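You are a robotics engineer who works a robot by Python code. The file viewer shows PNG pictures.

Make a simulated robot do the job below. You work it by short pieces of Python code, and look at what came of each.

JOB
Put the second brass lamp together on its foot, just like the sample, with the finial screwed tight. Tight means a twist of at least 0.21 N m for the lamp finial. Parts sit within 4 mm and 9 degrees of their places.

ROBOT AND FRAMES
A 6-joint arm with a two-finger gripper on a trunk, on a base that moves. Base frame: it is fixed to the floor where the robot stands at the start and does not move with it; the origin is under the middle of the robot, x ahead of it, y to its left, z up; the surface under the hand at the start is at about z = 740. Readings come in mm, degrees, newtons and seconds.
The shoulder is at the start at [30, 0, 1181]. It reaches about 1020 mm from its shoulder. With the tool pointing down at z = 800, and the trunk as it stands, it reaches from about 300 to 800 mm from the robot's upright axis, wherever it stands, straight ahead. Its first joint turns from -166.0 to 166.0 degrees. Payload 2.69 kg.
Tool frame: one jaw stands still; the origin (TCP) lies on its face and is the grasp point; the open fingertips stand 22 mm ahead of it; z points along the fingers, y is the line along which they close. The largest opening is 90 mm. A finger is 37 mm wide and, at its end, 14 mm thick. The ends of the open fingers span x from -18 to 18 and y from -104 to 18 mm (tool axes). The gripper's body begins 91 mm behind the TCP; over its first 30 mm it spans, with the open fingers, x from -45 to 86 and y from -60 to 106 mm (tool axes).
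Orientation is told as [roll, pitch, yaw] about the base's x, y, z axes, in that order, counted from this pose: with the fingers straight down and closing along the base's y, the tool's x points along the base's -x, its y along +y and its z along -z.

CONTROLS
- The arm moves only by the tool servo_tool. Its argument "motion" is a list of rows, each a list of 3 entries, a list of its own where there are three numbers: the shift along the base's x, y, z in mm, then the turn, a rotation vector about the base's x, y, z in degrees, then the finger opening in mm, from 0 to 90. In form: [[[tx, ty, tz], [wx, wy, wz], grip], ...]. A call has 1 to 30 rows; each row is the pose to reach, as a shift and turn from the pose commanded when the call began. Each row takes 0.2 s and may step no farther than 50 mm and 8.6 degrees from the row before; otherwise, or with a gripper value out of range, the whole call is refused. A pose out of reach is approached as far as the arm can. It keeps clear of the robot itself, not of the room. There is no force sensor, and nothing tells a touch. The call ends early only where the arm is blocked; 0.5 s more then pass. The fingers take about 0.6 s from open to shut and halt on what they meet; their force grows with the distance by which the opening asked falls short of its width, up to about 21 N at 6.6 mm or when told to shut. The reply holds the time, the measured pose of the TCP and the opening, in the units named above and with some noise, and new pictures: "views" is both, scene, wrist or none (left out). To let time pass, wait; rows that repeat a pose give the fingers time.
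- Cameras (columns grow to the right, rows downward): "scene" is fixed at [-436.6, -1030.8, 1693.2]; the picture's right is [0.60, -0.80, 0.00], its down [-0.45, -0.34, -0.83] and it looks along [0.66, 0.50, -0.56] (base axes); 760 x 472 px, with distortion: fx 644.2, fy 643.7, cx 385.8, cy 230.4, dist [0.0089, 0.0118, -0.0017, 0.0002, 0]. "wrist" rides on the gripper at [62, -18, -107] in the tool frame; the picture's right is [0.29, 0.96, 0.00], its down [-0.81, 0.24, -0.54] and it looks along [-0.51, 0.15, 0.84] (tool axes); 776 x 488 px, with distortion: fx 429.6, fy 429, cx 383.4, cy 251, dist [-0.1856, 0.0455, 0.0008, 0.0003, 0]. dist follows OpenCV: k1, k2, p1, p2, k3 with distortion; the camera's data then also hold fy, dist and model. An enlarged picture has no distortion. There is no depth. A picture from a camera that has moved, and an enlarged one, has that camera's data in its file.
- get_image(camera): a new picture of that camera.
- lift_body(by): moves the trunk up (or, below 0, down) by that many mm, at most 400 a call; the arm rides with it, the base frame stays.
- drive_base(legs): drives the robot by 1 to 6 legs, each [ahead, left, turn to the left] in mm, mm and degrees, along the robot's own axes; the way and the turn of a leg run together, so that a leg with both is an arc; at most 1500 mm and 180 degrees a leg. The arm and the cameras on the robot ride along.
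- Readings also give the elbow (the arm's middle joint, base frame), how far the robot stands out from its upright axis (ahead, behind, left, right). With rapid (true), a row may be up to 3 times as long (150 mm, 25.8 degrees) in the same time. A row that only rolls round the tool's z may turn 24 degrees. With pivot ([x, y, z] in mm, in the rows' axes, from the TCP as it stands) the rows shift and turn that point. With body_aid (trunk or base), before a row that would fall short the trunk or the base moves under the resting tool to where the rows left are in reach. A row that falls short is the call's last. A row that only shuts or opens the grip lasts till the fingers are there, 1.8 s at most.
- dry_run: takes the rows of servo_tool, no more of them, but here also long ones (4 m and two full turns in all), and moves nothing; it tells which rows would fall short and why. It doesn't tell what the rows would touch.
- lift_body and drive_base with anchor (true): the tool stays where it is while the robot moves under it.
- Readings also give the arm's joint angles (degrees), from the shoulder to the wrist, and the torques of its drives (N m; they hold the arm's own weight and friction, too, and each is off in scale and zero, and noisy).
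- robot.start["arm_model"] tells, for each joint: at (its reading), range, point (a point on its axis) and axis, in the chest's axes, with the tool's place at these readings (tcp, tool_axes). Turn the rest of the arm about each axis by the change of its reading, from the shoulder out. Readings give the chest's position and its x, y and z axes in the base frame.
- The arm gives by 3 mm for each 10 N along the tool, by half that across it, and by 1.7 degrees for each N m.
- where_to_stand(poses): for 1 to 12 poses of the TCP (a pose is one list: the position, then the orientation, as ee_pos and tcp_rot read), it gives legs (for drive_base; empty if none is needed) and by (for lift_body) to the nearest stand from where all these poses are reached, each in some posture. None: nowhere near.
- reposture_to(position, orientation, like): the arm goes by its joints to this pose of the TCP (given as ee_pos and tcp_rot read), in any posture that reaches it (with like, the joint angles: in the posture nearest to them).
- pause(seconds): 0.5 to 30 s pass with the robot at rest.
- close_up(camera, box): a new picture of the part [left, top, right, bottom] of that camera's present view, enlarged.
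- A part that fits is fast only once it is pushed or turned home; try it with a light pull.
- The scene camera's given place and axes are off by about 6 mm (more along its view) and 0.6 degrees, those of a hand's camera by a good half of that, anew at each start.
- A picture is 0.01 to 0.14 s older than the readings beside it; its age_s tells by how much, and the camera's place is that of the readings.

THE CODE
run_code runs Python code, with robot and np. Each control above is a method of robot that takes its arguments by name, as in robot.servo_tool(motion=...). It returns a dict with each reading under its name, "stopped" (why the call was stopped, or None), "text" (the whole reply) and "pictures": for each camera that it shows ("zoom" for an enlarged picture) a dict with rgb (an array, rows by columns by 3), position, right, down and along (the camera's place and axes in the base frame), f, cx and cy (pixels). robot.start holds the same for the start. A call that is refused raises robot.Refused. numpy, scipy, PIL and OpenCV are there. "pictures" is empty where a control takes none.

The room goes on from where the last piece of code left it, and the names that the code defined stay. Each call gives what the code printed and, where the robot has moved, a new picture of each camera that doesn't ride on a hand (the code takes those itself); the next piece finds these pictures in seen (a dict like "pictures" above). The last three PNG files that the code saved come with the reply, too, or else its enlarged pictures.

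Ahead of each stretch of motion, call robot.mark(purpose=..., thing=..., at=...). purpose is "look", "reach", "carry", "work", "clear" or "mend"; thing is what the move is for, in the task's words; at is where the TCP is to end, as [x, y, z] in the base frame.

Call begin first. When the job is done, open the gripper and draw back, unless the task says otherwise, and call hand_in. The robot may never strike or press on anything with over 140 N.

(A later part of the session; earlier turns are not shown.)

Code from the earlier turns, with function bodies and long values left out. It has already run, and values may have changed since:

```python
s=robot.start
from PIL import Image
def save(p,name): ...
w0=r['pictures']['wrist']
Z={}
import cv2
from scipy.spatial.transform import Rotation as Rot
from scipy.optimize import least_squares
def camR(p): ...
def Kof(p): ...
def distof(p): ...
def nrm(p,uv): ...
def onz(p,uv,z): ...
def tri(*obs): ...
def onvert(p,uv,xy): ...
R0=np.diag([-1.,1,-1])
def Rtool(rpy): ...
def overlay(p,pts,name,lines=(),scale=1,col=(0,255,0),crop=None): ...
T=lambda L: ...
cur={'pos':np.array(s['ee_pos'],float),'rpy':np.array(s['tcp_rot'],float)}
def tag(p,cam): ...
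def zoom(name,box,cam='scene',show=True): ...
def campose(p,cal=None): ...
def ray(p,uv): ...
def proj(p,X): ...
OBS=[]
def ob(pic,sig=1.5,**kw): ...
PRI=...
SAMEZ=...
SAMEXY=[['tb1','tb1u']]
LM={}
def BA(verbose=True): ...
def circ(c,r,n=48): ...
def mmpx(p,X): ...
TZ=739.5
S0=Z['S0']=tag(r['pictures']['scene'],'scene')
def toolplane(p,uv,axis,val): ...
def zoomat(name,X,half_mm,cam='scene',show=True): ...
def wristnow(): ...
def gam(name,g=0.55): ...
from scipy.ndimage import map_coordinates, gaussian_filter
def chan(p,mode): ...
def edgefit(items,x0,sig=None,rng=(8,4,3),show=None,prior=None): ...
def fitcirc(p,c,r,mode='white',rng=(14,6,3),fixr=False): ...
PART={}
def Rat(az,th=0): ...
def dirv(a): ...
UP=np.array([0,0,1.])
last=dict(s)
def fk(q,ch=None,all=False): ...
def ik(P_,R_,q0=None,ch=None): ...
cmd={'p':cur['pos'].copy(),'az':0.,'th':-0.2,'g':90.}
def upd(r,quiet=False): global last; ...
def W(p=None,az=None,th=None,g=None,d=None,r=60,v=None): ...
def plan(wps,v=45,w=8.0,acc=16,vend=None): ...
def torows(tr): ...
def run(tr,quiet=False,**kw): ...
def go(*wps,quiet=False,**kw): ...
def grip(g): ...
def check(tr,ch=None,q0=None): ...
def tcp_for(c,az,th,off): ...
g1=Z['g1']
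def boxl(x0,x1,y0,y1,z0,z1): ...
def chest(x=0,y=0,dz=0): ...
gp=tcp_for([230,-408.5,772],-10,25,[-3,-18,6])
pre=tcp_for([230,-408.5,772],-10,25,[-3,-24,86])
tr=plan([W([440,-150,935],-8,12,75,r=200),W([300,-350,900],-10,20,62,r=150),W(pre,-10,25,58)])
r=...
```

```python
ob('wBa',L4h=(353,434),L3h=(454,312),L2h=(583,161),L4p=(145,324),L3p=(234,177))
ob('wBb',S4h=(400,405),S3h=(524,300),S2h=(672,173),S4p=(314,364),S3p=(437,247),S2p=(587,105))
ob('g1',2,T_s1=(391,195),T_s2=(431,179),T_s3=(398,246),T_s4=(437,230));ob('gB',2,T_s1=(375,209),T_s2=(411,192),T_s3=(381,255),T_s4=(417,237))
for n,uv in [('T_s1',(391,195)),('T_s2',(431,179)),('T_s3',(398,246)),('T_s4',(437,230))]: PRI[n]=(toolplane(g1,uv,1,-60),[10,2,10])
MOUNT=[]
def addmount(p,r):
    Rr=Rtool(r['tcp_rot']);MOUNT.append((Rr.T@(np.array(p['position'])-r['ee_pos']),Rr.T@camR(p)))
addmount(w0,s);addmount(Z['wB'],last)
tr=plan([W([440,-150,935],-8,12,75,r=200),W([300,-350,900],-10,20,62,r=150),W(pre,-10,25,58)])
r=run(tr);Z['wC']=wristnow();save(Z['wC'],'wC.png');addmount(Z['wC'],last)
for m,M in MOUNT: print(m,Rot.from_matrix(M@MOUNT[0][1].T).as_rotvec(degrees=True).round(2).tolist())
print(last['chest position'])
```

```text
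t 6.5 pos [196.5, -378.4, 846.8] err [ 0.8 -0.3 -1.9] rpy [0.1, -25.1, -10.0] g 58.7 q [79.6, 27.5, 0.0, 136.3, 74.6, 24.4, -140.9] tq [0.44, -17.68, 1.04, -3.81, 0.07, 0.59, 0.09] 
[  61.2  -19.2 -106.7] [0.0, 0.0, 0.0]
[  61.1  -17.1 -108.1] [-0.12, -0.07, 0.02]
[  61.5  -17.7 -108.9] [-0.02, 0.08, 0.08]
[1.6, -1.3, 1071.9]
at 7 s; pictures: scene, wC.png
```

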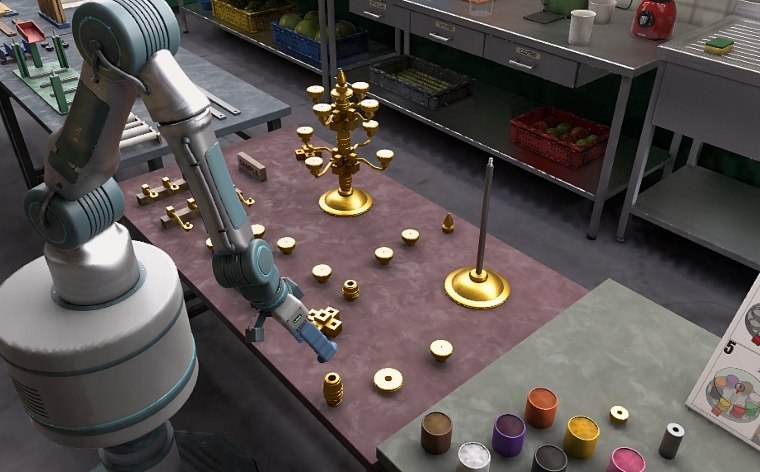

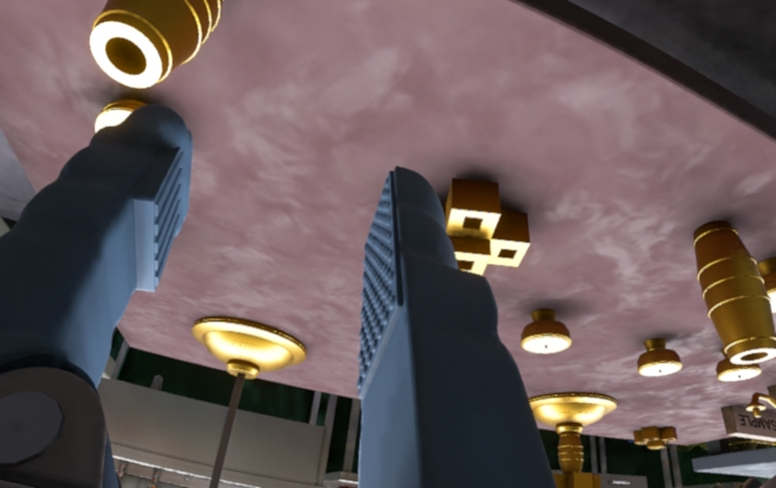

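```python
zoom('m3',[270,290,400,420]);zoom('m4',[305,365,365,412]);zoom('wCa',[40,0,300,170],'wrist')
print(last['text'])
```

```text
time_s: 6.5
ee_pos: [196.5, -378.4, 846.8]
tcp_rot: [0.1, -25.1, -10.0]
gripper_width: 58.7
joint angles: [79.6, 27.5, 0.0, 136.3, 74.6, 24.4, -140.9]
joint torques: [0.44, -17.68, 1.04, -3.81, 0.07, 0.59, 0.09]
elbow: [69.2, -219.9, 1413.4]
joints allow a turn about the tool's z of: [310.0, -30.0]
trunk travel left (down, up): [-140.0, 400.0]
robot x, y, heading: [0.0, -0.8, 0.1]
stands out: [270.0, 270.0, 270.0, 457.0]
chest position: [1.6, -1.3, 1071.9]
chest axes: [[1.0, 0.0, -0.0008], [0.0, 1.0, 0.0021], [0.0008, -0.0021, 1.0]]
at 7 s; pictures: m3.png, m4.png, wCa.png
```

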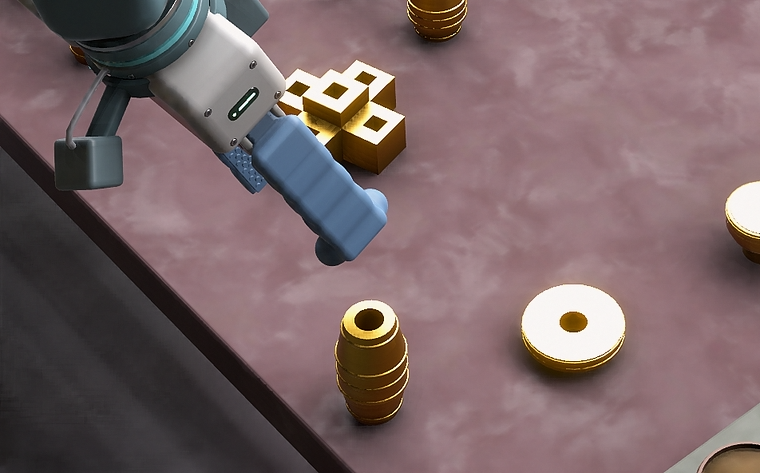

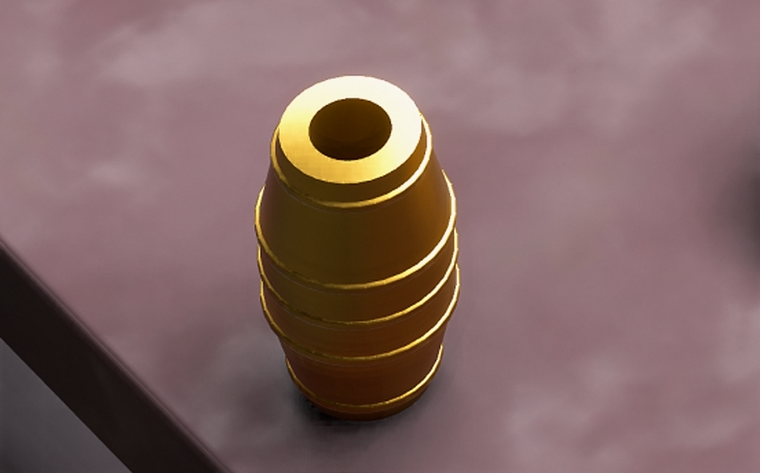

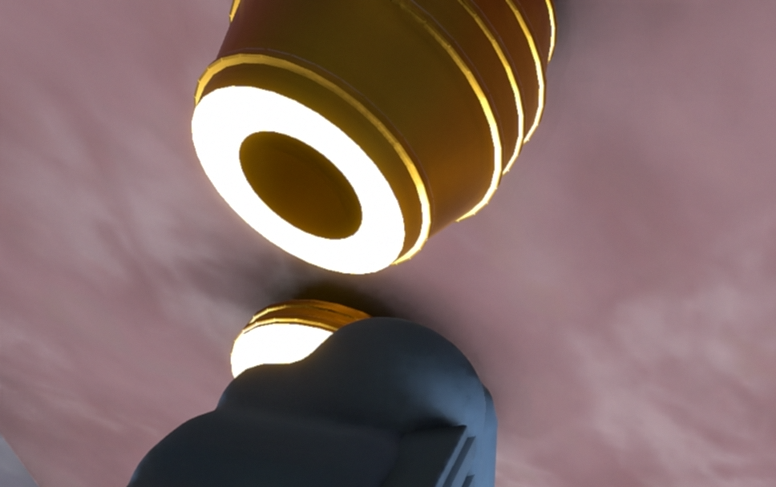

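```python
c=onz(Z['m4'],(351,129),TZ+64.5);a=fitcirc(Z['m4'],c,7.6,mode='rgb',rng=(8,4,3));print(a)
c2=onz(Z['wCa'],(300,184),TZ+64.5);b=fitcirc(Z['wCa'],c2,13,rng=(25,8,3));print(b, fitcirc(Z['wCa'],b[0],7.6))
X,e=tri((Z['m3'],(335,248)),(Z['wCa'],(405,400)));print('lobe',X,e,(X-cur['pos'])@Rtool(cur['rpy']),mmpx(Z['m3'],X),mmpx(Z['wCa'],X))
for uv in [(335,248),(335,266),(372,203),(388,200),(352,260),(387,220)]: print(uv,toolplane(Z['m3'],uv,1,-70))
print(np.round(tr,1))
zoom('m5',[300,325,350,372]);zoom('wCb',[60,80,260,320],'wrist')
```

```text
(array([ 171.5, -470.1,  804. ]), np.float64(7.547467414934536), 0.02405033368646437)
(array([ 171.1, -471.1,  804. ]), np.float64(13.175451010182474), 0.25124974112061166) (array([ 171.1, -471.2,  804. ]), np.float64(7.593404215410742), 0.0377300462998044)
lobe [ 176.3 -445.6  835.6] [0.0758269551419958, 0.07582695514193666] [ 12.2 -69.7   6.5] 0.5029400438654028 0.12435748952174991
(335, 248) [ 12.4 -70.    6.2]
(335, 266) [ 18.3 -70.   16.9]
(372, 203) [-16.3 -70.    3.7]
(388, 200) [-23.6 -70.   12.6]
(352, 260) [  9.9 -70.   24.7]
(387, 220) [-16.8 -70.   24. ]
[[ 507.7   91.   942.9   -0.3    0.3   89.4]
 [ 501.    67.4  942.1   -1.1    1.4   88. ]
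 [ 490.6   30.3  940.9   -2.2    3.2   85.8]
 [ 479.1  -10.9  939.5   -3.6    5.2   83.3]
 [ 467.   -51.9  938.    -4.8    7.2   80.9]
 [ 453.   -92.3  935.8   -6.     9.1   78.4]
 [ 436.7 -131.7  932.8   -7.    10.9   76. ]
 [ 418.3 -170.1  928.9   -7.8   12.6   73.6]
 [ 397.6 -207.3  924.2   -8.5   14.2   71.2]
 [ 374.8 -243.   918.7   -8.9   15.7   69. ]
 [ 350.  -277.3  912.2   -9.3   17.1   66.7]
 [ 323.1 -309.5  904.2   -9.6   18.6   64.5]
 [ 293.3 -338.3  893.9   -9.8   20.2   62.4]
 [ 259.4 -360.   879.8  -10.    21.9   60.5]
 [ 225.9 -370.   863.5  -10.    23.6   59.2]
 [ 204.5 -375.7  853.   -10.    24.6   58.3]
 [ 195.7 -378.1  848.7  -10.    25.    58. ]]
at 7 s; pictures: m5.png, wCb.png
```

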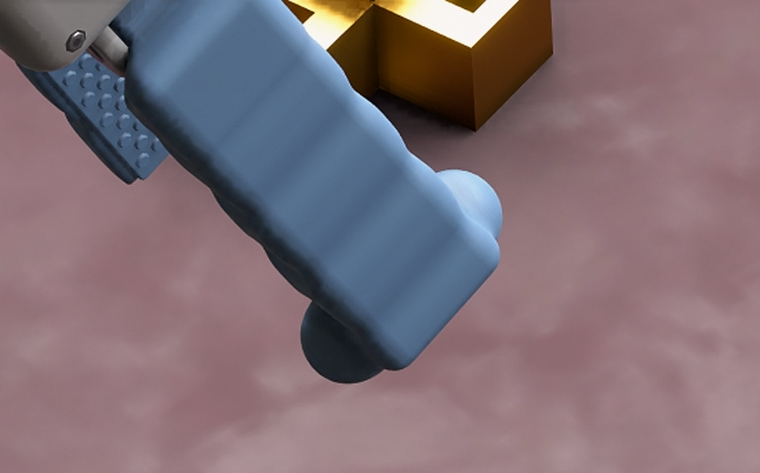

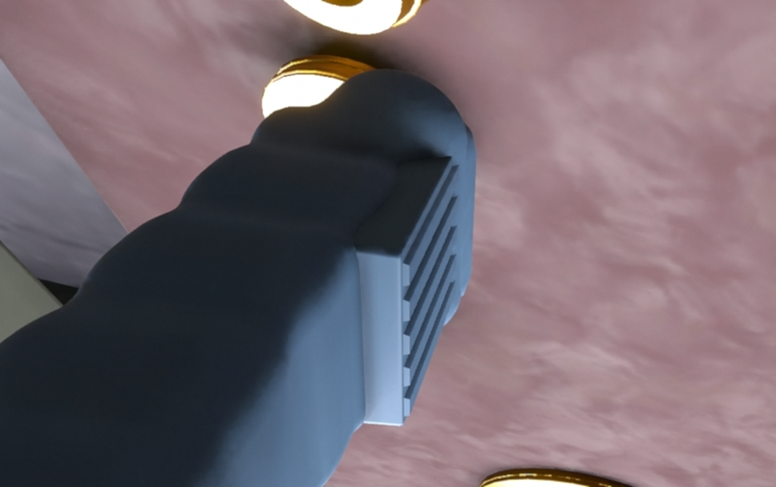

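```python
r=robot.get_image(camera='scene');S1=tag(r['pictures']['scene'],'scene')
d=np.abs(S1['rgb'].astype(int)-S0['rgb'].astype(int)).sum(2);Image.fromarray(np.clip(d,0,255).astype(np.uint8)).save('o1.png')
zoom('wCc',[430,165,600,370],'wrist');zoom('wCd',[150,300,350,488],'wrist')
zoom('wCe',[620,200,776,400],'wrist',show=False)
```

```text
at 7 s; pictures: o1.png, wCc.png, wCd.png
```

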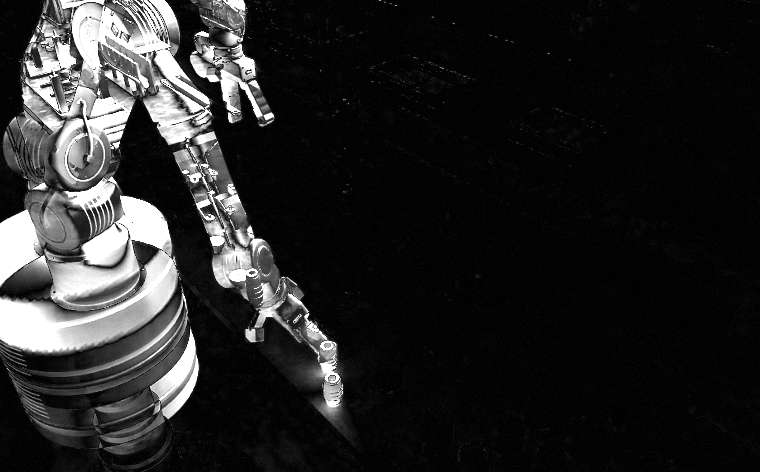

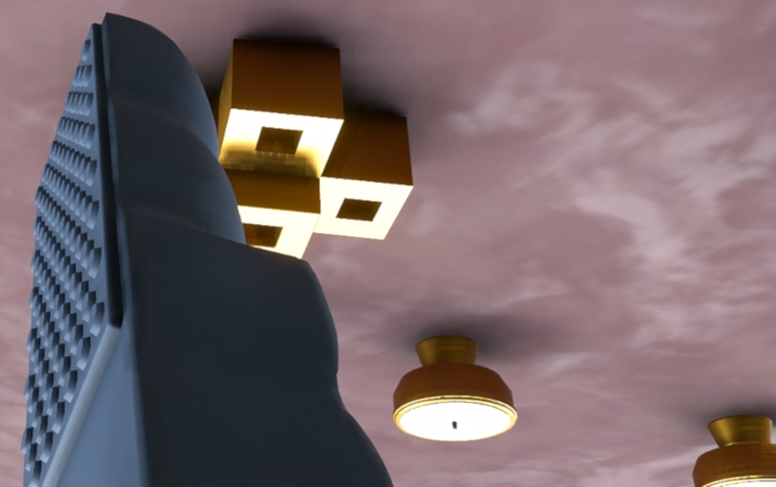

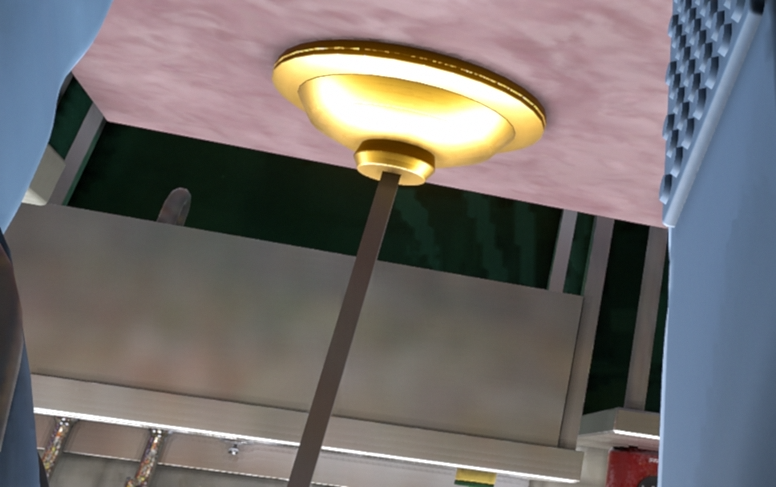

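```python
def obc(name,pic,c,r,mode='white',rng=(14,6,3),sig=1.):
    a=fitcirc(Z[pic],c,r,mode,rng);OBS.append((name,pic,tuple(proj(Z[pic],a[0])[0]),sig));print(name,pic,a);return a[0]
ob('wCc',1.5,h1o1=(230,109),h1o0=(344,119),h1b1=(233,39),h1b0=(340,48),h1o7=(413,185),h1o6=(384,239),cupw4=(454,428))
ob('h1',2,h1o0=(212,290),h1o1=(324,340),h1o7=(190,172),h1o6=(273,94),h1b0=(220,378),h1b1=(330,428))
ob('p1',1,cupw4=(670.5,256))
obc('med','m4',[171.5,-470.1,804],7.6,'rgb',(6,3));obc('med','wCa',[171.1,-471.1,804],7.6,sig=2)
obc('long','t_long',PART['long'],7.6);c=onz(Z['wCe'],proj(Z['wCe'],onz(Z['wC'],(753,355),829.5))[0],829.5);obc('long','wCe',c,13,sig=2)
ob('wCd',2,foot=(393.5,172));ob('rb',2,foot=(359,288))
SAMEZ+= [['h1o0','h1o1','h1o6','h1o7'],['h1b0','h1b1','tb1']];SAMEXY+=[['h1o0','h1b0'],['h1o1','h1b1']]
# take each picture's tool pose from the hand camera's own data
mm=np.array([61.5,-18,-107.5]);MM=Rot.from_matrix([M for _,M in MOUNT]).mean().as_matrix()
def toolpose(p): R=camR(p)@MM.T;return np.array(p['position'])-R@mm,R
for ref,pics in [('w0',[k for k in Z if tuple(Z[k]['P'])==tuple(s['ee_pos'])]),('wB',['wB','wBa','wBb','gB']),('wC',['wC','wCa','wCb','wCc','wCd','wCe','m3','m4','m5'])]:
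    Pp,Rr=toolpose(Z[ref]);print(ref,Pp)
    for k in pics: Z[k]['P']=Pp;Z[k]['Rt']=Rr
ob('m3',2,T_s1=(207,112),T_s2=(253,65),T_s3=(234,142),T_s4=(277,95))
sd=BA()
for n in LM: print(n,LM[n],sd[n])
```

```text
med m4 (array([ 171.5, -470.1,  804. ]), np.float64(7.5455446084731435), 0.05131687049026509)
med wCa (array([ 171.1, -471.2,  804. ]), np.float64(7.59298708884083), 0.03344533791939491)
long t_long (array([ 282.3, -151.9,  829.5]), np.float64(7.546461377966987), 0.026858559339986265)
long wCe (array([ 283.1, -150.2,  829.5]), np.float64(13.203012815266728), 0.24409877065647165)
w0 [ 510.7   99.4 1052.4]
wB [511.6  99.7 943.4]
wC [ 195.9 -378.1  847.9]
scene [1.28, 1.9, 5.79, -0.32, 0.68, 0.27] [2.85, 3.09, 3.75, 0.12, 0.12, 0.12]
wrist [0.04, -2.41, -2.23, -0.38, 0.37, 0.44] [0.65, 1.26, 1.65, 0.16, 0.16, 0.13]
rms 0.3483068966059037
L1h [379.  254.8 791.9] [1.8 1.6 1.7]
L1p [356.9 157.  795.3] [1.8 1.7 1.6]
L2h [437.  241.8 791.9] [1.6 1.  1.7]
L2p [415.1 143.8 795.3] [1.8 1.6 1.6]
L3h [495.5 228.1 791.9] [1.6 0.9 1.7]
L3p [474.  130.4 795.3] [1.5 0.9 1.6]
L4h [553.6 215.  791.9] [1.6 1.  1.7]
L4p [531.5 117.3 795.3] [1.5 0.9 1.6]
S1h [411.3 400.5 791.9] [1.7 1.4 1.7]
S1p [398.9 345.7 798.2] [1.6 1.3 1.7]
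S2h [469.6 387.1 791.9] [1.6 1.3 1.7]
S2p [457.7 333.1 798.2] [1.6 1.2 1.7]
S3h [528.1 374.2 791.9] [1.6 1.3 1.7]
S3p [516.  320.1 798.2] [1.6 1.2 1.7]
S4h [586.4 361.  791.9] [1.7 1.3 1.7]
S4p [574.  306.8 798.3] [1.7 1.2 1.7]
T_padA [ 14.2   0.2 -43.5] [1.4 0.6 1.8]
T_padB [-14.3  -0.2 -43.4] [1.6 0.6 1.8]
T_tipA [15.   0.1 20.4] [1.4 0.6 1.6]
T_tipB [-15.9   0.1  21.8] [1.7 0.7 1.6]
sc1 [606.3 -52.  931.4] [1.5 1.1 1.5]
sc2 [724.2  84.5 931.4] [1.7 1.3 1.6]
sg1 [701.9 352.2 784.5] [1.9 1.9 1.9]
sg2 [721.  349.3 784.5] [2.  1.9 1.9]
stA0 [825.  554.1 808.3] [6.  7.1 5.1]
stA1 [914.5 952.5 808.3] [ 7.4 11.4  5.1]
stB1 [967.3 939.2 808.3] [ 7.9 11.2  5.1]
tb1 [674.  226.2 741.2] [1.8 1.8 1.7]
tb1u [674.1 226.2 784.5] [1.8 1.8 1.9]
T_s1 [  15.   -59.8 -128. ] [1.5 1.2 1.8]
T_s2 [ -14.6  -60.  -128.2] [1.5 1.2 1.8]
T_s3 [ 14.9 -60.2 -99. ] [1.5 1.2 1.8]
T_s4 [-14.6 -60.1 -99.4] [1.5 1.2 1.8]
cupw4 [ 431.8 -217.1  775. ] [2.1 1.4 2.1]
foot [ 622.2 -521.9  784.6] [2.4 1.4 2.2]
h1b0 [ 272.4 -312.5  741.2] [1.6 0.8 1.7]
h1b1 [ 274.7 -340.1  741.2] [1.6 0.8 1.7]
h1o0 [ 272.4 -312.4  764.9] [1.6 0.8 1.7]
h1o1 [ 274.8 -340.2  764.9] [1.6 0.8 1.7]
h1o6 [ 323.5 -283.5  764.9] [1.6 0.9 1.7]
h1o7 [ 295.5 -285.8  764.9] [1.6 0.9 1.7]
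long [ 281.6 -153.   830.3] [1.5 1.4 1.9]
med [ 169.9 -470.5  805.2] [1.5 0.8 1.5]
at 7 s; pictures: none, as the robot has not moved
```

```python
def sync(name=None,show=False):
    p=robot.get_image(camera='wrist')['pictures']['wrist'];Pp,Rr=toolpose(p)
    cur['pos']=Pp;cur['rpy']=Rot.from_matrix(Rr@R0).as_euler('xyz',degrees=True);tag(p,'wrist');cur['w']=p
    if name: Z[name]=p
    if show: save(p,name+'.png')
    return p
def wristnow(): return cur['w']
_upd=upd
def upd(r,quiet=False):
    _upd(r,True);p=sync();addmount(p,r)
    if not quiet:
        er=Rot.from_matrix(Rtool(cur['rpy'])@Rat(cmd['az'],cmd['th']).T).as_rotvec(degrees=True)
        print('t',r['time_s'],'pos',cur['pos'],'err',np.round(cur['pos']-cmd['p'],1),np.round(er,2).tolist(),'g',r['gripper_width'],'q',r['joint angles'],'tq',r['joint torques'],'STOP '+str(r['stopped']) if r['stopped'] else '')
def intool(X): return (np.array(X)-cur['pos'])@Rtool(cur['rpy'])
TZ=740.5
c=np.r_[LM['med'][:2],TZ+32.3]
gp=tcp_for(c,-20,25,[-3,-21,6])
robot.mark(purpose='reach',thing='medium spacer',at=gp.tolist())
tr=plan([W(tcp_for(c,-20,25,[-3,-25,88]),-20,25,58,r=25),W(gp,v=25)],v=35);check(tr)
run(tr);sync('wD',True);zoomat('sD',c,60)
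```

```text
rows 7 err 0.0 min [  80.4   27.8    0.   126.4   70.2   22.  -150.2] max [  86.2   41.3    0.   135.7   89.4   24.4 -134. ] step [3.1 3.7 0.  2.5 6.1 1.  5.4]
t 8.4 pos [ 170.1 -451.1  777.9] err [-2.  -2.1  0.9] [-0.09, 0.01, 0.05] g 58.7 q [83.8, 41.0, 0.0, 126.5, 88.5, 22.4, -149.8] tq [-0.59, -21.67, 0.78, -3.64, 0.2, 0.44, 0.1]
at 8 s; pictures: scene, wD.png, sD.png
```

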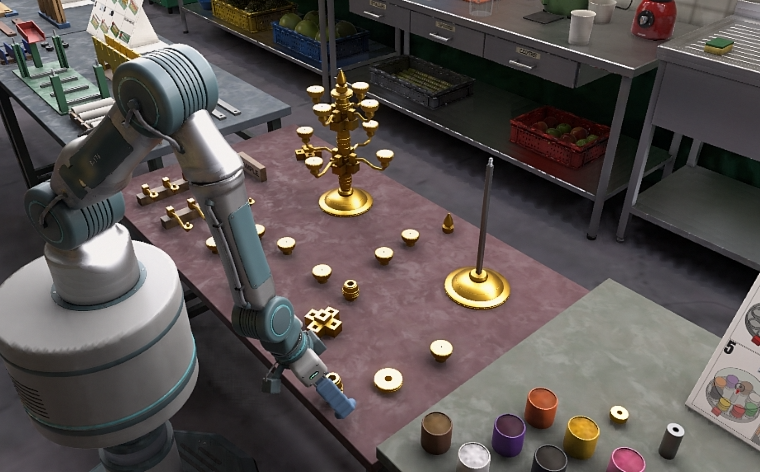

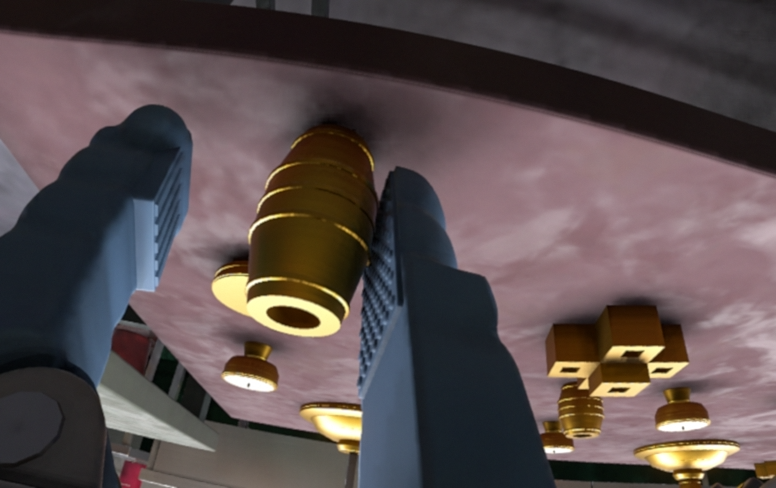

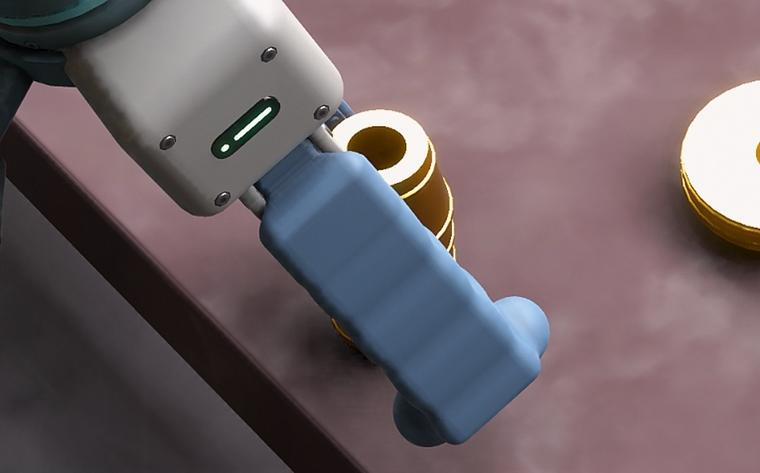

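```python
ct=LM['med'].copy();p=zoomat('wDa',ct,22,'wrist')
x,e=edgefit([(p,lambda x:[circ(x,13.05,72),circ(x,7.57,48)],'white')],ct,rng=(25,10,4));print(x,e,'tool',intool(x),intool(x-[0,0,32.3]))
a=fitcirc(p,ct,13,rng=(25,10,4));print(a,intool(a[0]))
print('scene',fitcirc(Z['sD'],ct,7.6,rng=(8,4,3)))
T_=lambda L:cur['pos']+np.array(L,float)@Rtool(cur['rpy']).T
print(proj(Z['sD'],T_([LM['T_s%d'%i] for i in(1,2,3,4)])),'seen (168,142),(268,54),(223,198),(321,112)',mmpx(Z['sD'],cur['pos']))
print(last['ee_pos'],last['tcp_rot'],cmd)
```

```text
[ 170.3 -471.8  803.6] 0.2298336878751517 tool [-17.4 -19.4 -20.2] [ -3.8 -19.4   9.1]
(array([ 166.5, -470.4,  805.2]), np.float64(12.575998855901174), 0.1981264089310722) [-14.4 -19.4 -23.4]
scene (array([ 169.8, -470.4,  805.2]), np.float64(7.510467191697649), 0.2545286820194147)
[[168.4 145.7]
 [268.9  58.8]
 [224.6 203.2]
 [321.6 116.8]] seen (168,142),(268,54),(223,198),(321,112) 0.2568531095440503
[170.4, -450.2, 777.5] [0.0, -25.1, -20.0] {'p': array([ 172.1, -449. ,  777. ]), 'az': np.float64(-20.0), 'th': np.float64(25.0), 'g': np.float64(58.0)}
at 8 s; pictures: wDa.png
```

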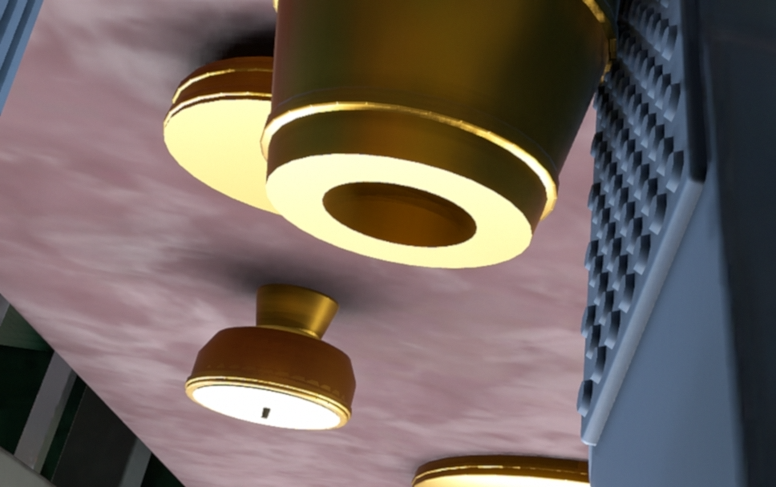

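```python
grip(0);sync('wE',True);p=zoomat('wEa',ct,22,'wrist',show=False)
x,e=edgefit([(p,lambda x:[circ(x,13.05,72),circ(x,7.57,48)],'white')],x,rng=(40,15,4));print(x,e,'tool',intool(x))
zoom('wEb',[200,100,440,350],'wrist');zoomat('sE',c,60)
```

```text
t 9.4 pos [ 170.2 -451.4  777.9] err [-1.9 -2.4  1. ] [0.01, 0.07, 0.03] g 34.6 q [83.8, 41.0, 0.0, 126.4, 88.0, 22.4, -149.3] tq [0.03, -21.84, 0.75, -3.61, 0.29, 0.5, 0.01] 
[ 170.4 -471.9  803.6] 0.2482703198715925 tool [-17.3 -19.2 -20.3]
at 9 s; pictures: scene, wE.png, wEb.png, sE.png
```

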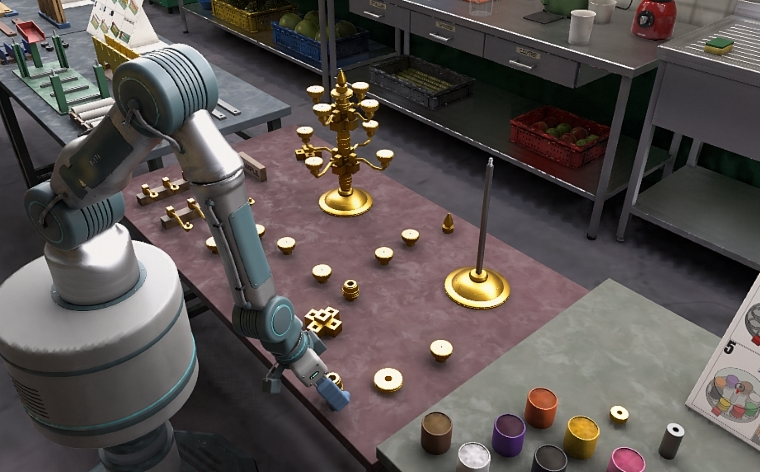

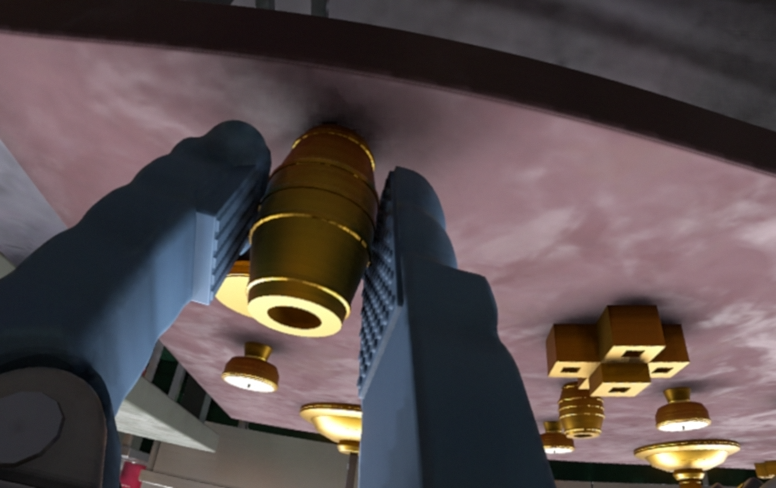

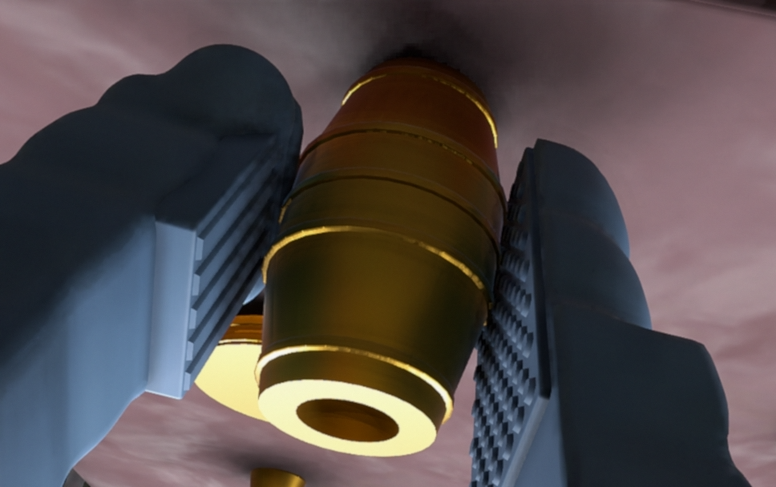

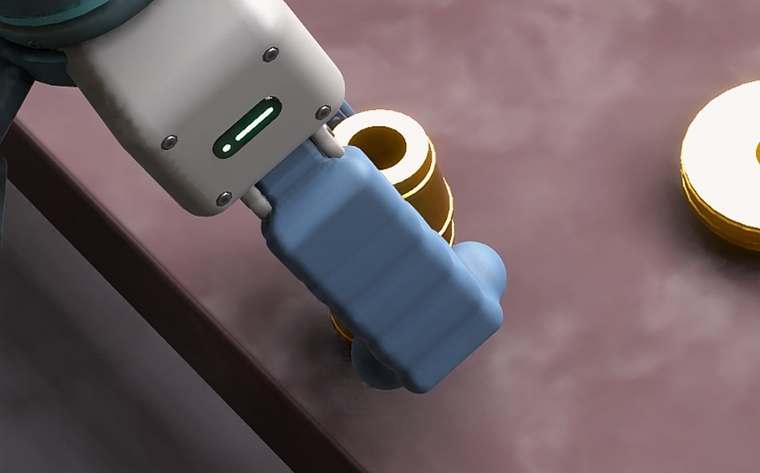

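```python
held={'top':intool(x),'ax':UP@Rtool(cur['rpy']),'h':64.5};held['bot']=held['top']-held['ax']*64.5;print(held)
ROD=np.r_[LM['foot'][:2],1080.]
hov=tcp_for(ROD+[0,0,18],-18,25,held['bot'])
robot.mark(purpose='carry',thing='medium spacer',at=tcp_for([*ROD[:2],785],-18,25,held['bot']).tolist())
tr=plan([W(d=[5,0,90],r=60),W([470,-485,1150],-18,25,r=110),W(hov)]);check(tr)
run(tr);sync('wF',True);zoomat('sF',ROD+[0,0,35],60)
```

```text
{'top': array([-17.3, -19.2, -20.3]), 'ax': array([-0.4, -0. , -0.9]), 'h': 64.5, 'bot': array([  9.9, -19.1,  38.2])}
rows 17 err 0.0 min [  43.1   18.5    0.    50.8   11.3   22.  -146.9] max [ 83.   43.2   0.  127.7  86.5  63.5 -28.1] step [ 3.8  5.5  0.   8.7 11.5  4.1 13.9]
t 13.4 pos [ 622.2 -502.4 1138.4] err [ 1.  -0.9  1.6] [-0.09, -0.22, -0.08] g 34.6 q [43.6, 42.3, 0.0, 52.1, 11.9, 62.8, -28.9] tq [-0.13, -32.22, 0.65, -10.06, 0.55, -1.21, -0.04]
at 13 s; pictures: scene, wF.png, sF.png
```

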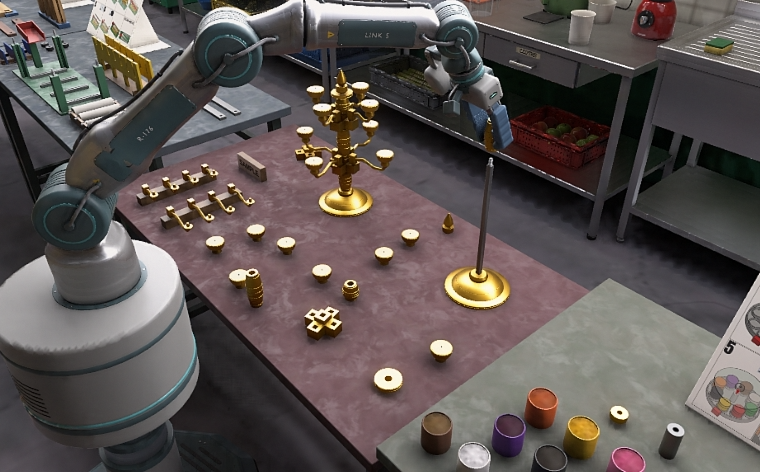

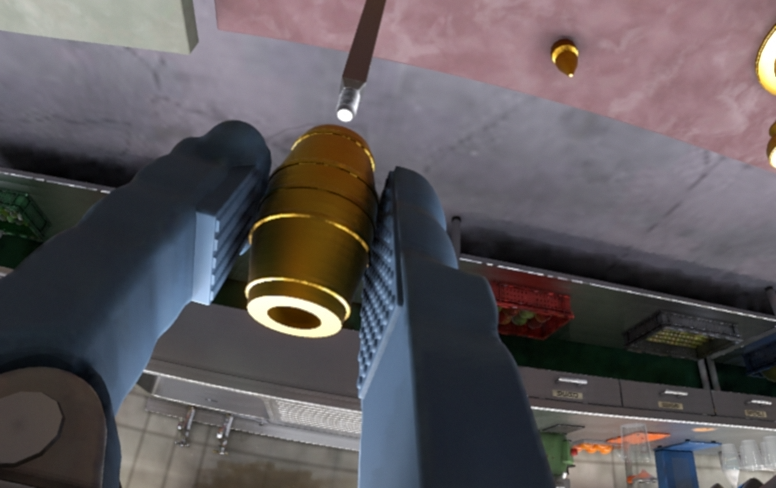

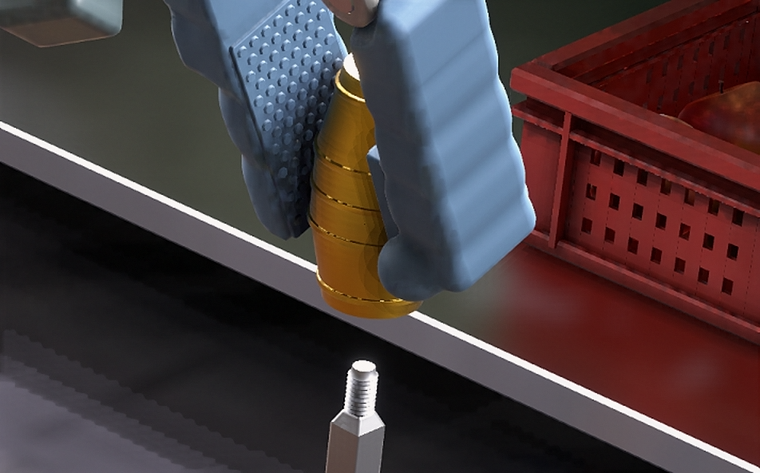

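```python
def spacer_lines(b,h,axv=UP):
    return [circ(b+axv*z,r) for z,r in[(0,13),(h/3,18.3),(2*h/3,18.3),(h,13)]]
b=T_(held['bot']);print('bot',b,'axis',np.round(Rtool(cur['rpy'])@held['ax'],4).tolist())
pw=zoomat('wFa',ROD+[0,0,5],32,'wrist',show=False);ps=zoomat('sFa',ROD+[0,0,15],32,show=False)
uv=proj(pw,onz(Z['wF'],(344,115),1080))[0]
a1=fitcirc(pw,onz(pw,uv,1080),3.1,rng=(12,6,3));a2=fitcirc(ps,onz(Z['sF'],(364,366),1080),3.1,rng=(6,3));print(a1,a2)
X,e=tri((pw,proj(pw,a1[0])[0]),(ps,proj(ps,a2[0])[0]));print('rod top',X,e)
overlay(pw,[X],'o1.png',spacer_lines(b,64.5)[:2]+[np.array([b,b-[0,0,100]]),circ(X,3.1)]);overlay(ps,[X],'o2.png',spacer_lines(b,64.5)+[np.array([b,b-[0,0,100]]),circ(X,3.1)])
zoomat('sFb',T_([0,-60,-113]),45)
print(proj(Z['sFb'],T_([LM['T_s%d'%i] for i in(1,2,3,4)])))
```

```text
bot [ 623.3 -522.9 1099.6] axis [-0.005, 0.0018, 1.0]
(array([ 622.6, -522.7, 1080. ]), np.float64(3.0318319081652763), 0.23585101061125122) (array([ 619.1, -523.3, 1080. ]), np.float64(2.9813726640855074), 0.1699946403262982)
rod top [ 622.4 -522.4 1079. ] [0.9115373923252322, 0.9115373923251976]
[[306.1 223.5]
 [416.  129.1]
 [342.9 337.5]
 [448.8 243.4]]
at 13 s; pictures: o1.png, o2.png, sFb.png
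```

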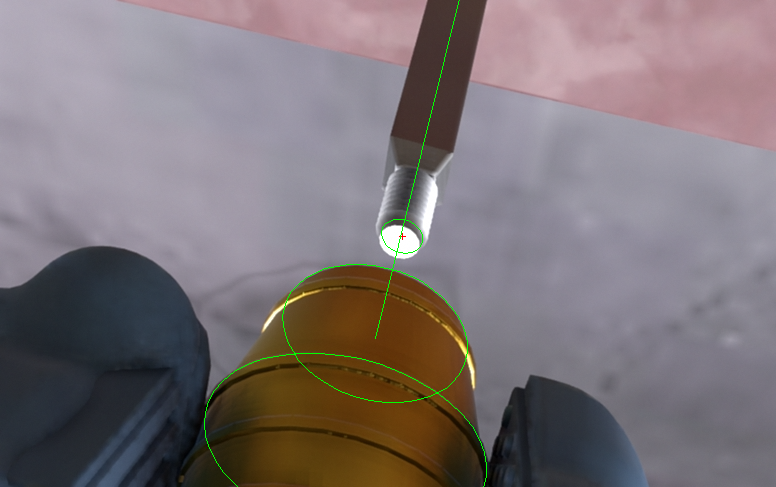

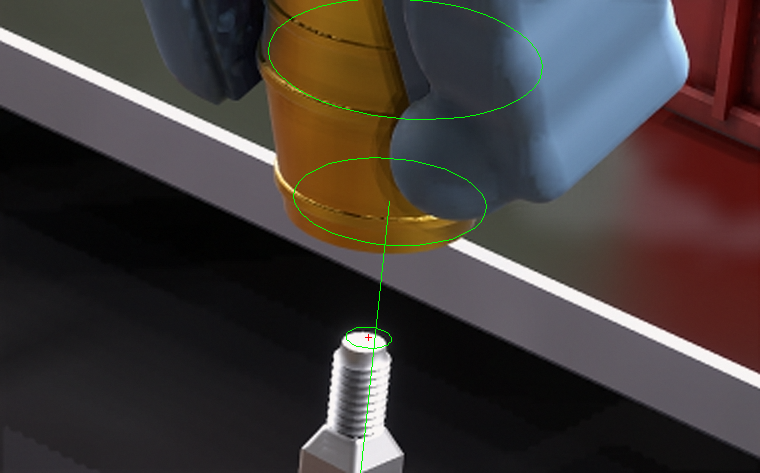

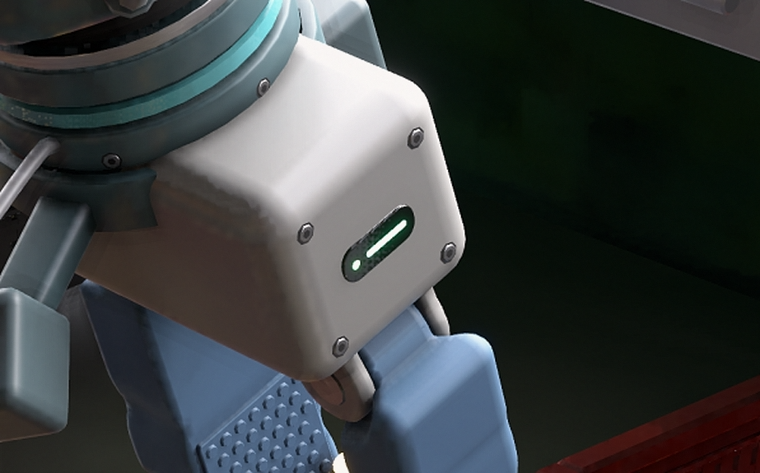

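```python
ob('sFb',3,T_s1=(306,233),T_s2=(416,138),T_s3=(340,346),T_s4=(449,252));ob('sD',3,T_s1=(168,142),T_s2=(268,54),T_s3=(223,198),T_s4=(321,112))
OBS.append(('rodtop','wFa',tuple(proj(pw,a1[0])[0]),2));OBS.append(('rodtop','sFa',tuple(proj(ps,a2[0])[0]),2));SAMEXY.append(['rodtop','foot'])
go(W(d=[-.4,-.5,-12],r=5,v=10),W(d=[0,0,-33],v=7,r=5),W(d=[0,0,-45],v=14));sync('wG',True);zoomat('sG',T_([0,-18,0]),70)
```

```text
t 16.2 pos [ 620.5 -503.2 1047.7] err [-0.4 -1.2  0.9] [-0.0, -0.16, -0.03] g 34.6 q [43.6, 43.5, 0.0, 63.4, 13.8, 50.6, -32.2] tq [-1.61, -33.12, 0.8, -9.39, 0.77, -0.27, -0.02]
at 16 s; pictures: scene, wG.png, sG.png
```

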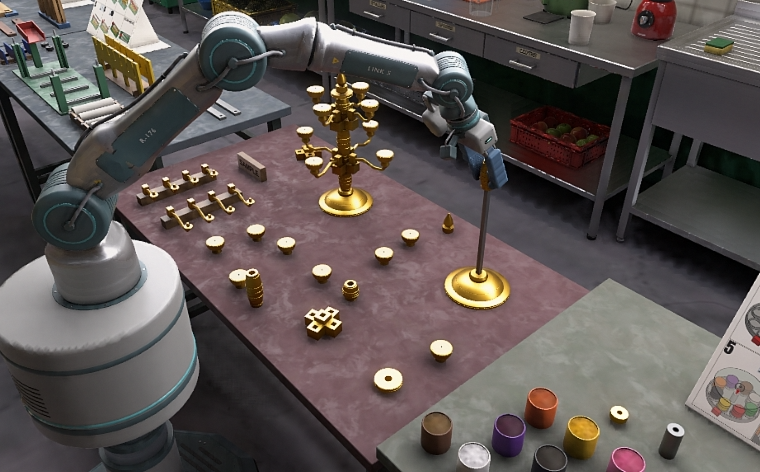

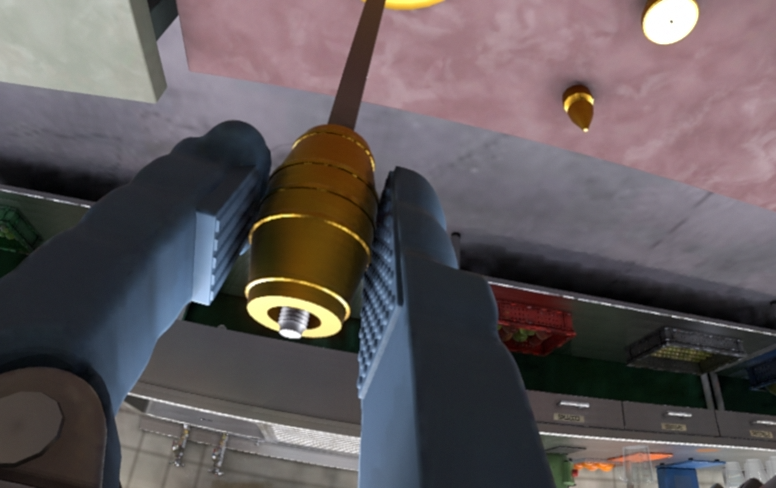

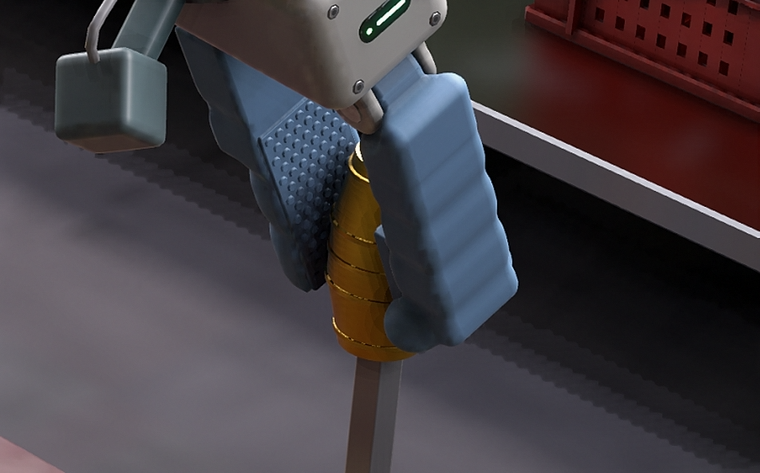

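```python
zb=T_(held['bot'])[2];print(zb)
go(W(d=[0,0,-70],v=16,r=5),W(d=[0,0,-(zb-70-785.5)+12],v=28,r=5),W(d=[0,0,-12],v=8));sync('wH',True);zoomat('sH',[*ROD[:2],800],60);print(T_(held['bot']))
```

```text
1008.9308661821373
t 19.0 pos [ 622.8 -505.4  825.1] err [ 1.9 -3.4  1.7] [-0.13, -0.23, 0.02] g 34.3 q [43.7, 58.3, 0.0, 71.0, 22.4, 29.1, -43.2] tq [-0.52, -34.34, 0.63, -8.86, 0.57, -1.15, -0.11] 
[ 623.9 -525.9  786.3]
at 19 s; pictures: scene, wH.png, sH.png
```

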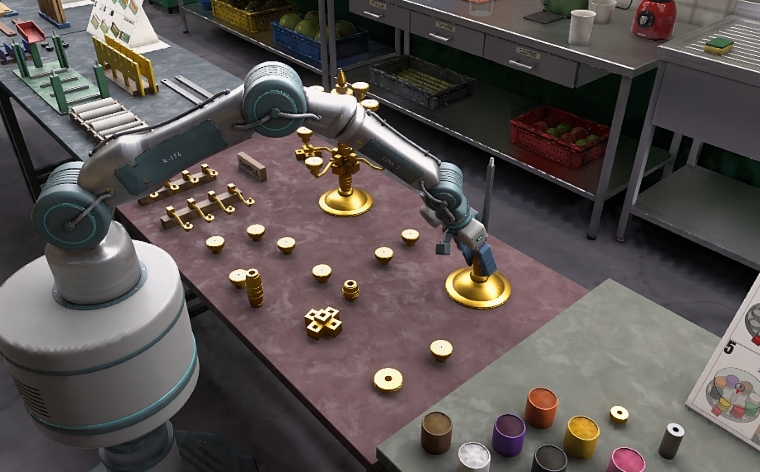

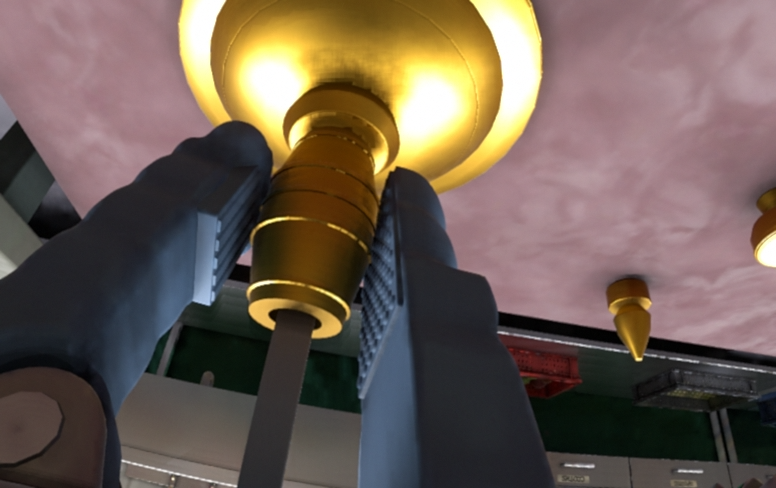

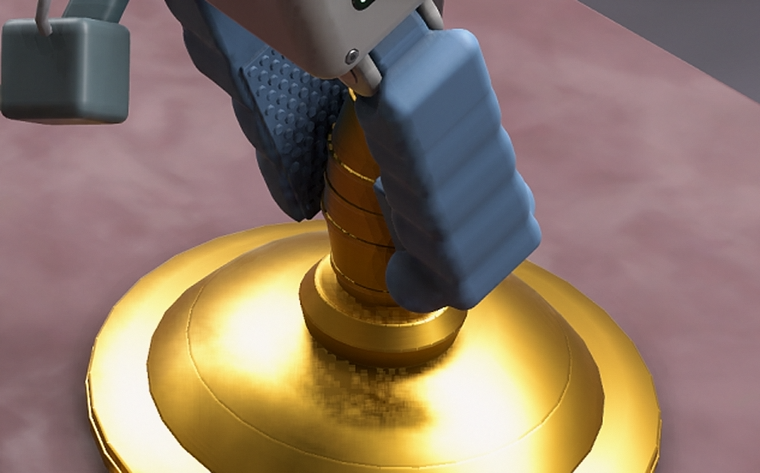

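```python
def rodtop(name,guess=None,show=False):
    g=np.array(ROD if guess is None else guess);p=zoomat(name,g,22,show=show)
    a=chan(p,'white');m=(gaussian_filter(a,2)>200).astype(np.uint8);n,lab,st,ce=cv2.connectedComponentsWithStats(m);q=proj(p,g)[0]
    ok=[i for i in range(1,n) if 150<st[i,4]<6000];i=min(ok,key=lambda i:np.linalg.norm(ce[i]-q))
    yy,xx=np.where(lab==i);top=yy.min();rr=3.0/mmpx(p,g);uv=(xx[yy<top+rr*.4].mean(),top+rr*.42)
    a=fitcirc(p,onz(p,uv,g[2]),3.05,rng=(5,3));return a,p
def footfit(p,g,rng=(14,6,3)):
    def arc(c,r,a0,a1): a=np.radians(np.linspace(a0,a1,60));return np.array(c)+np.c_[r*np.cos(a),r*np.sin(a),0*a]
    return edgefit([(p,lambda x:[arc([x[0],x[1],TZ+5],x[2],150,400)],'gold')],[g[0],g[1],75],rng=rng)
print('before',fitcirc(Z['r1'],onz(Z['r1'],(394,131),1080),3.05,rng=(6,3)),footfit(Z['p6'],ROD))
a,p=rodtop('rt1',show=True);print('now',a)
p=zoomat('ft1',[*ROD[:2],750],80);print(footfit(p,ROD))
```

```text
before (array([ 619.1, -523.2, 1080. ]), np.float64(2.9905224265687425), 0.23349783737396324) (array([ 625. , -519.8,   74.8]), 0.26321513463106283)
now (array([ 620.5, -525. , 1080. ]), np.float64(2.9780203549339337), 0.1498319988316194)
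(array([ 626.8, -521.5,   74.8]), 0.30060895134921)
at 19 s; pictures: rt1.png, ft1.png
```

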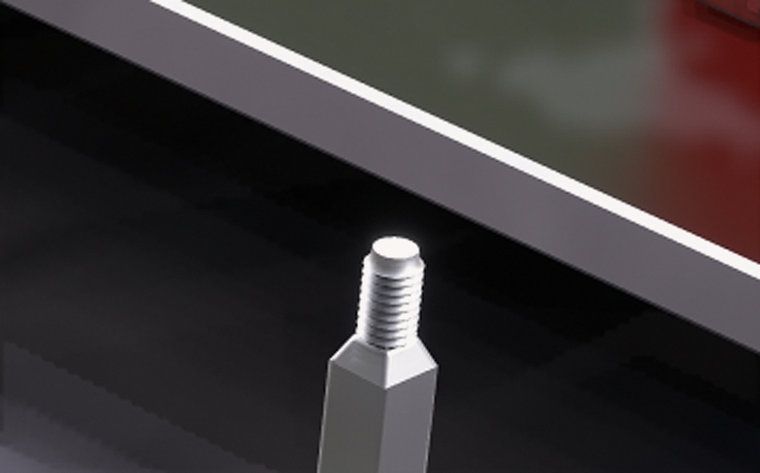

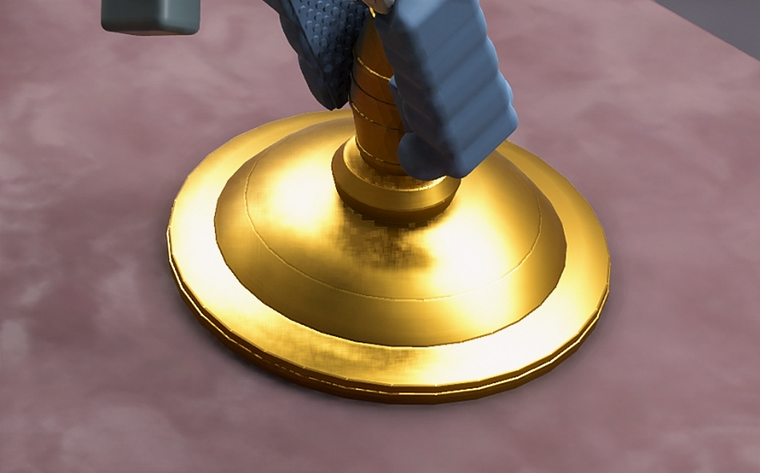

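```python
def sym(p,un,uf):
    f=lambda x:np.r_[proj(p,p['P']+p['Rt']@[x[0],x[1],x[2]])[0]-un,proj(p,p['P']+p['Rt']@[-x[0],x[1],x[2]])[0]-uf]
    so=least_squares(f,[10,-40,-20]);return so.x,np.abs(so.fun).max()
print('58.7 back',sym(Z['wCb'],(403,258),(402,424)),'base',sym(Z['wCb'],(358,250),(365,422)))
print('34.6 back',sym(Z['wEb'],(195,232),(184,399)))
for a in (10,12):
    print(a,toolplane(Z['wCb'],(451,157),0,a),toolplane(Z['wCb'],(403,258),0,a),toolplane(Z['wEb'],(274,135),0,a),toolplane(Z['wEb'],(195,232),0,a))
zoom('wHa',[170,100,330,310],'wrist');gam('wHa',.6)
zoomat('sHa',T_([0,-30,0]),35);gam('sHa',.8)
```

```text
58.7 back (array([ 12.9, -55.3, -26.9]), np.float64(1.321724634741713)) base (array([ 13.1, -59.7, -27.8]), np.float64(0.24079919688028895))
34.6 back (array([ 13. , -40.9, -27.2]), np.float64(2.2646789896223822))
10 [ 10.  -64.3  10.2] [ 10.  -57.2 -22.3] [ 10.  -40.8  10.2] [ 10.  -42.3 -22.6]
12 [ 12.  -62.6   5.8] [ 12.  -55.8 -25.4] [ 12.  -40.    5.9] [ 12.  -41.5 -25.8]
at 19 s; pictures: wHa.png, sHa.png
```

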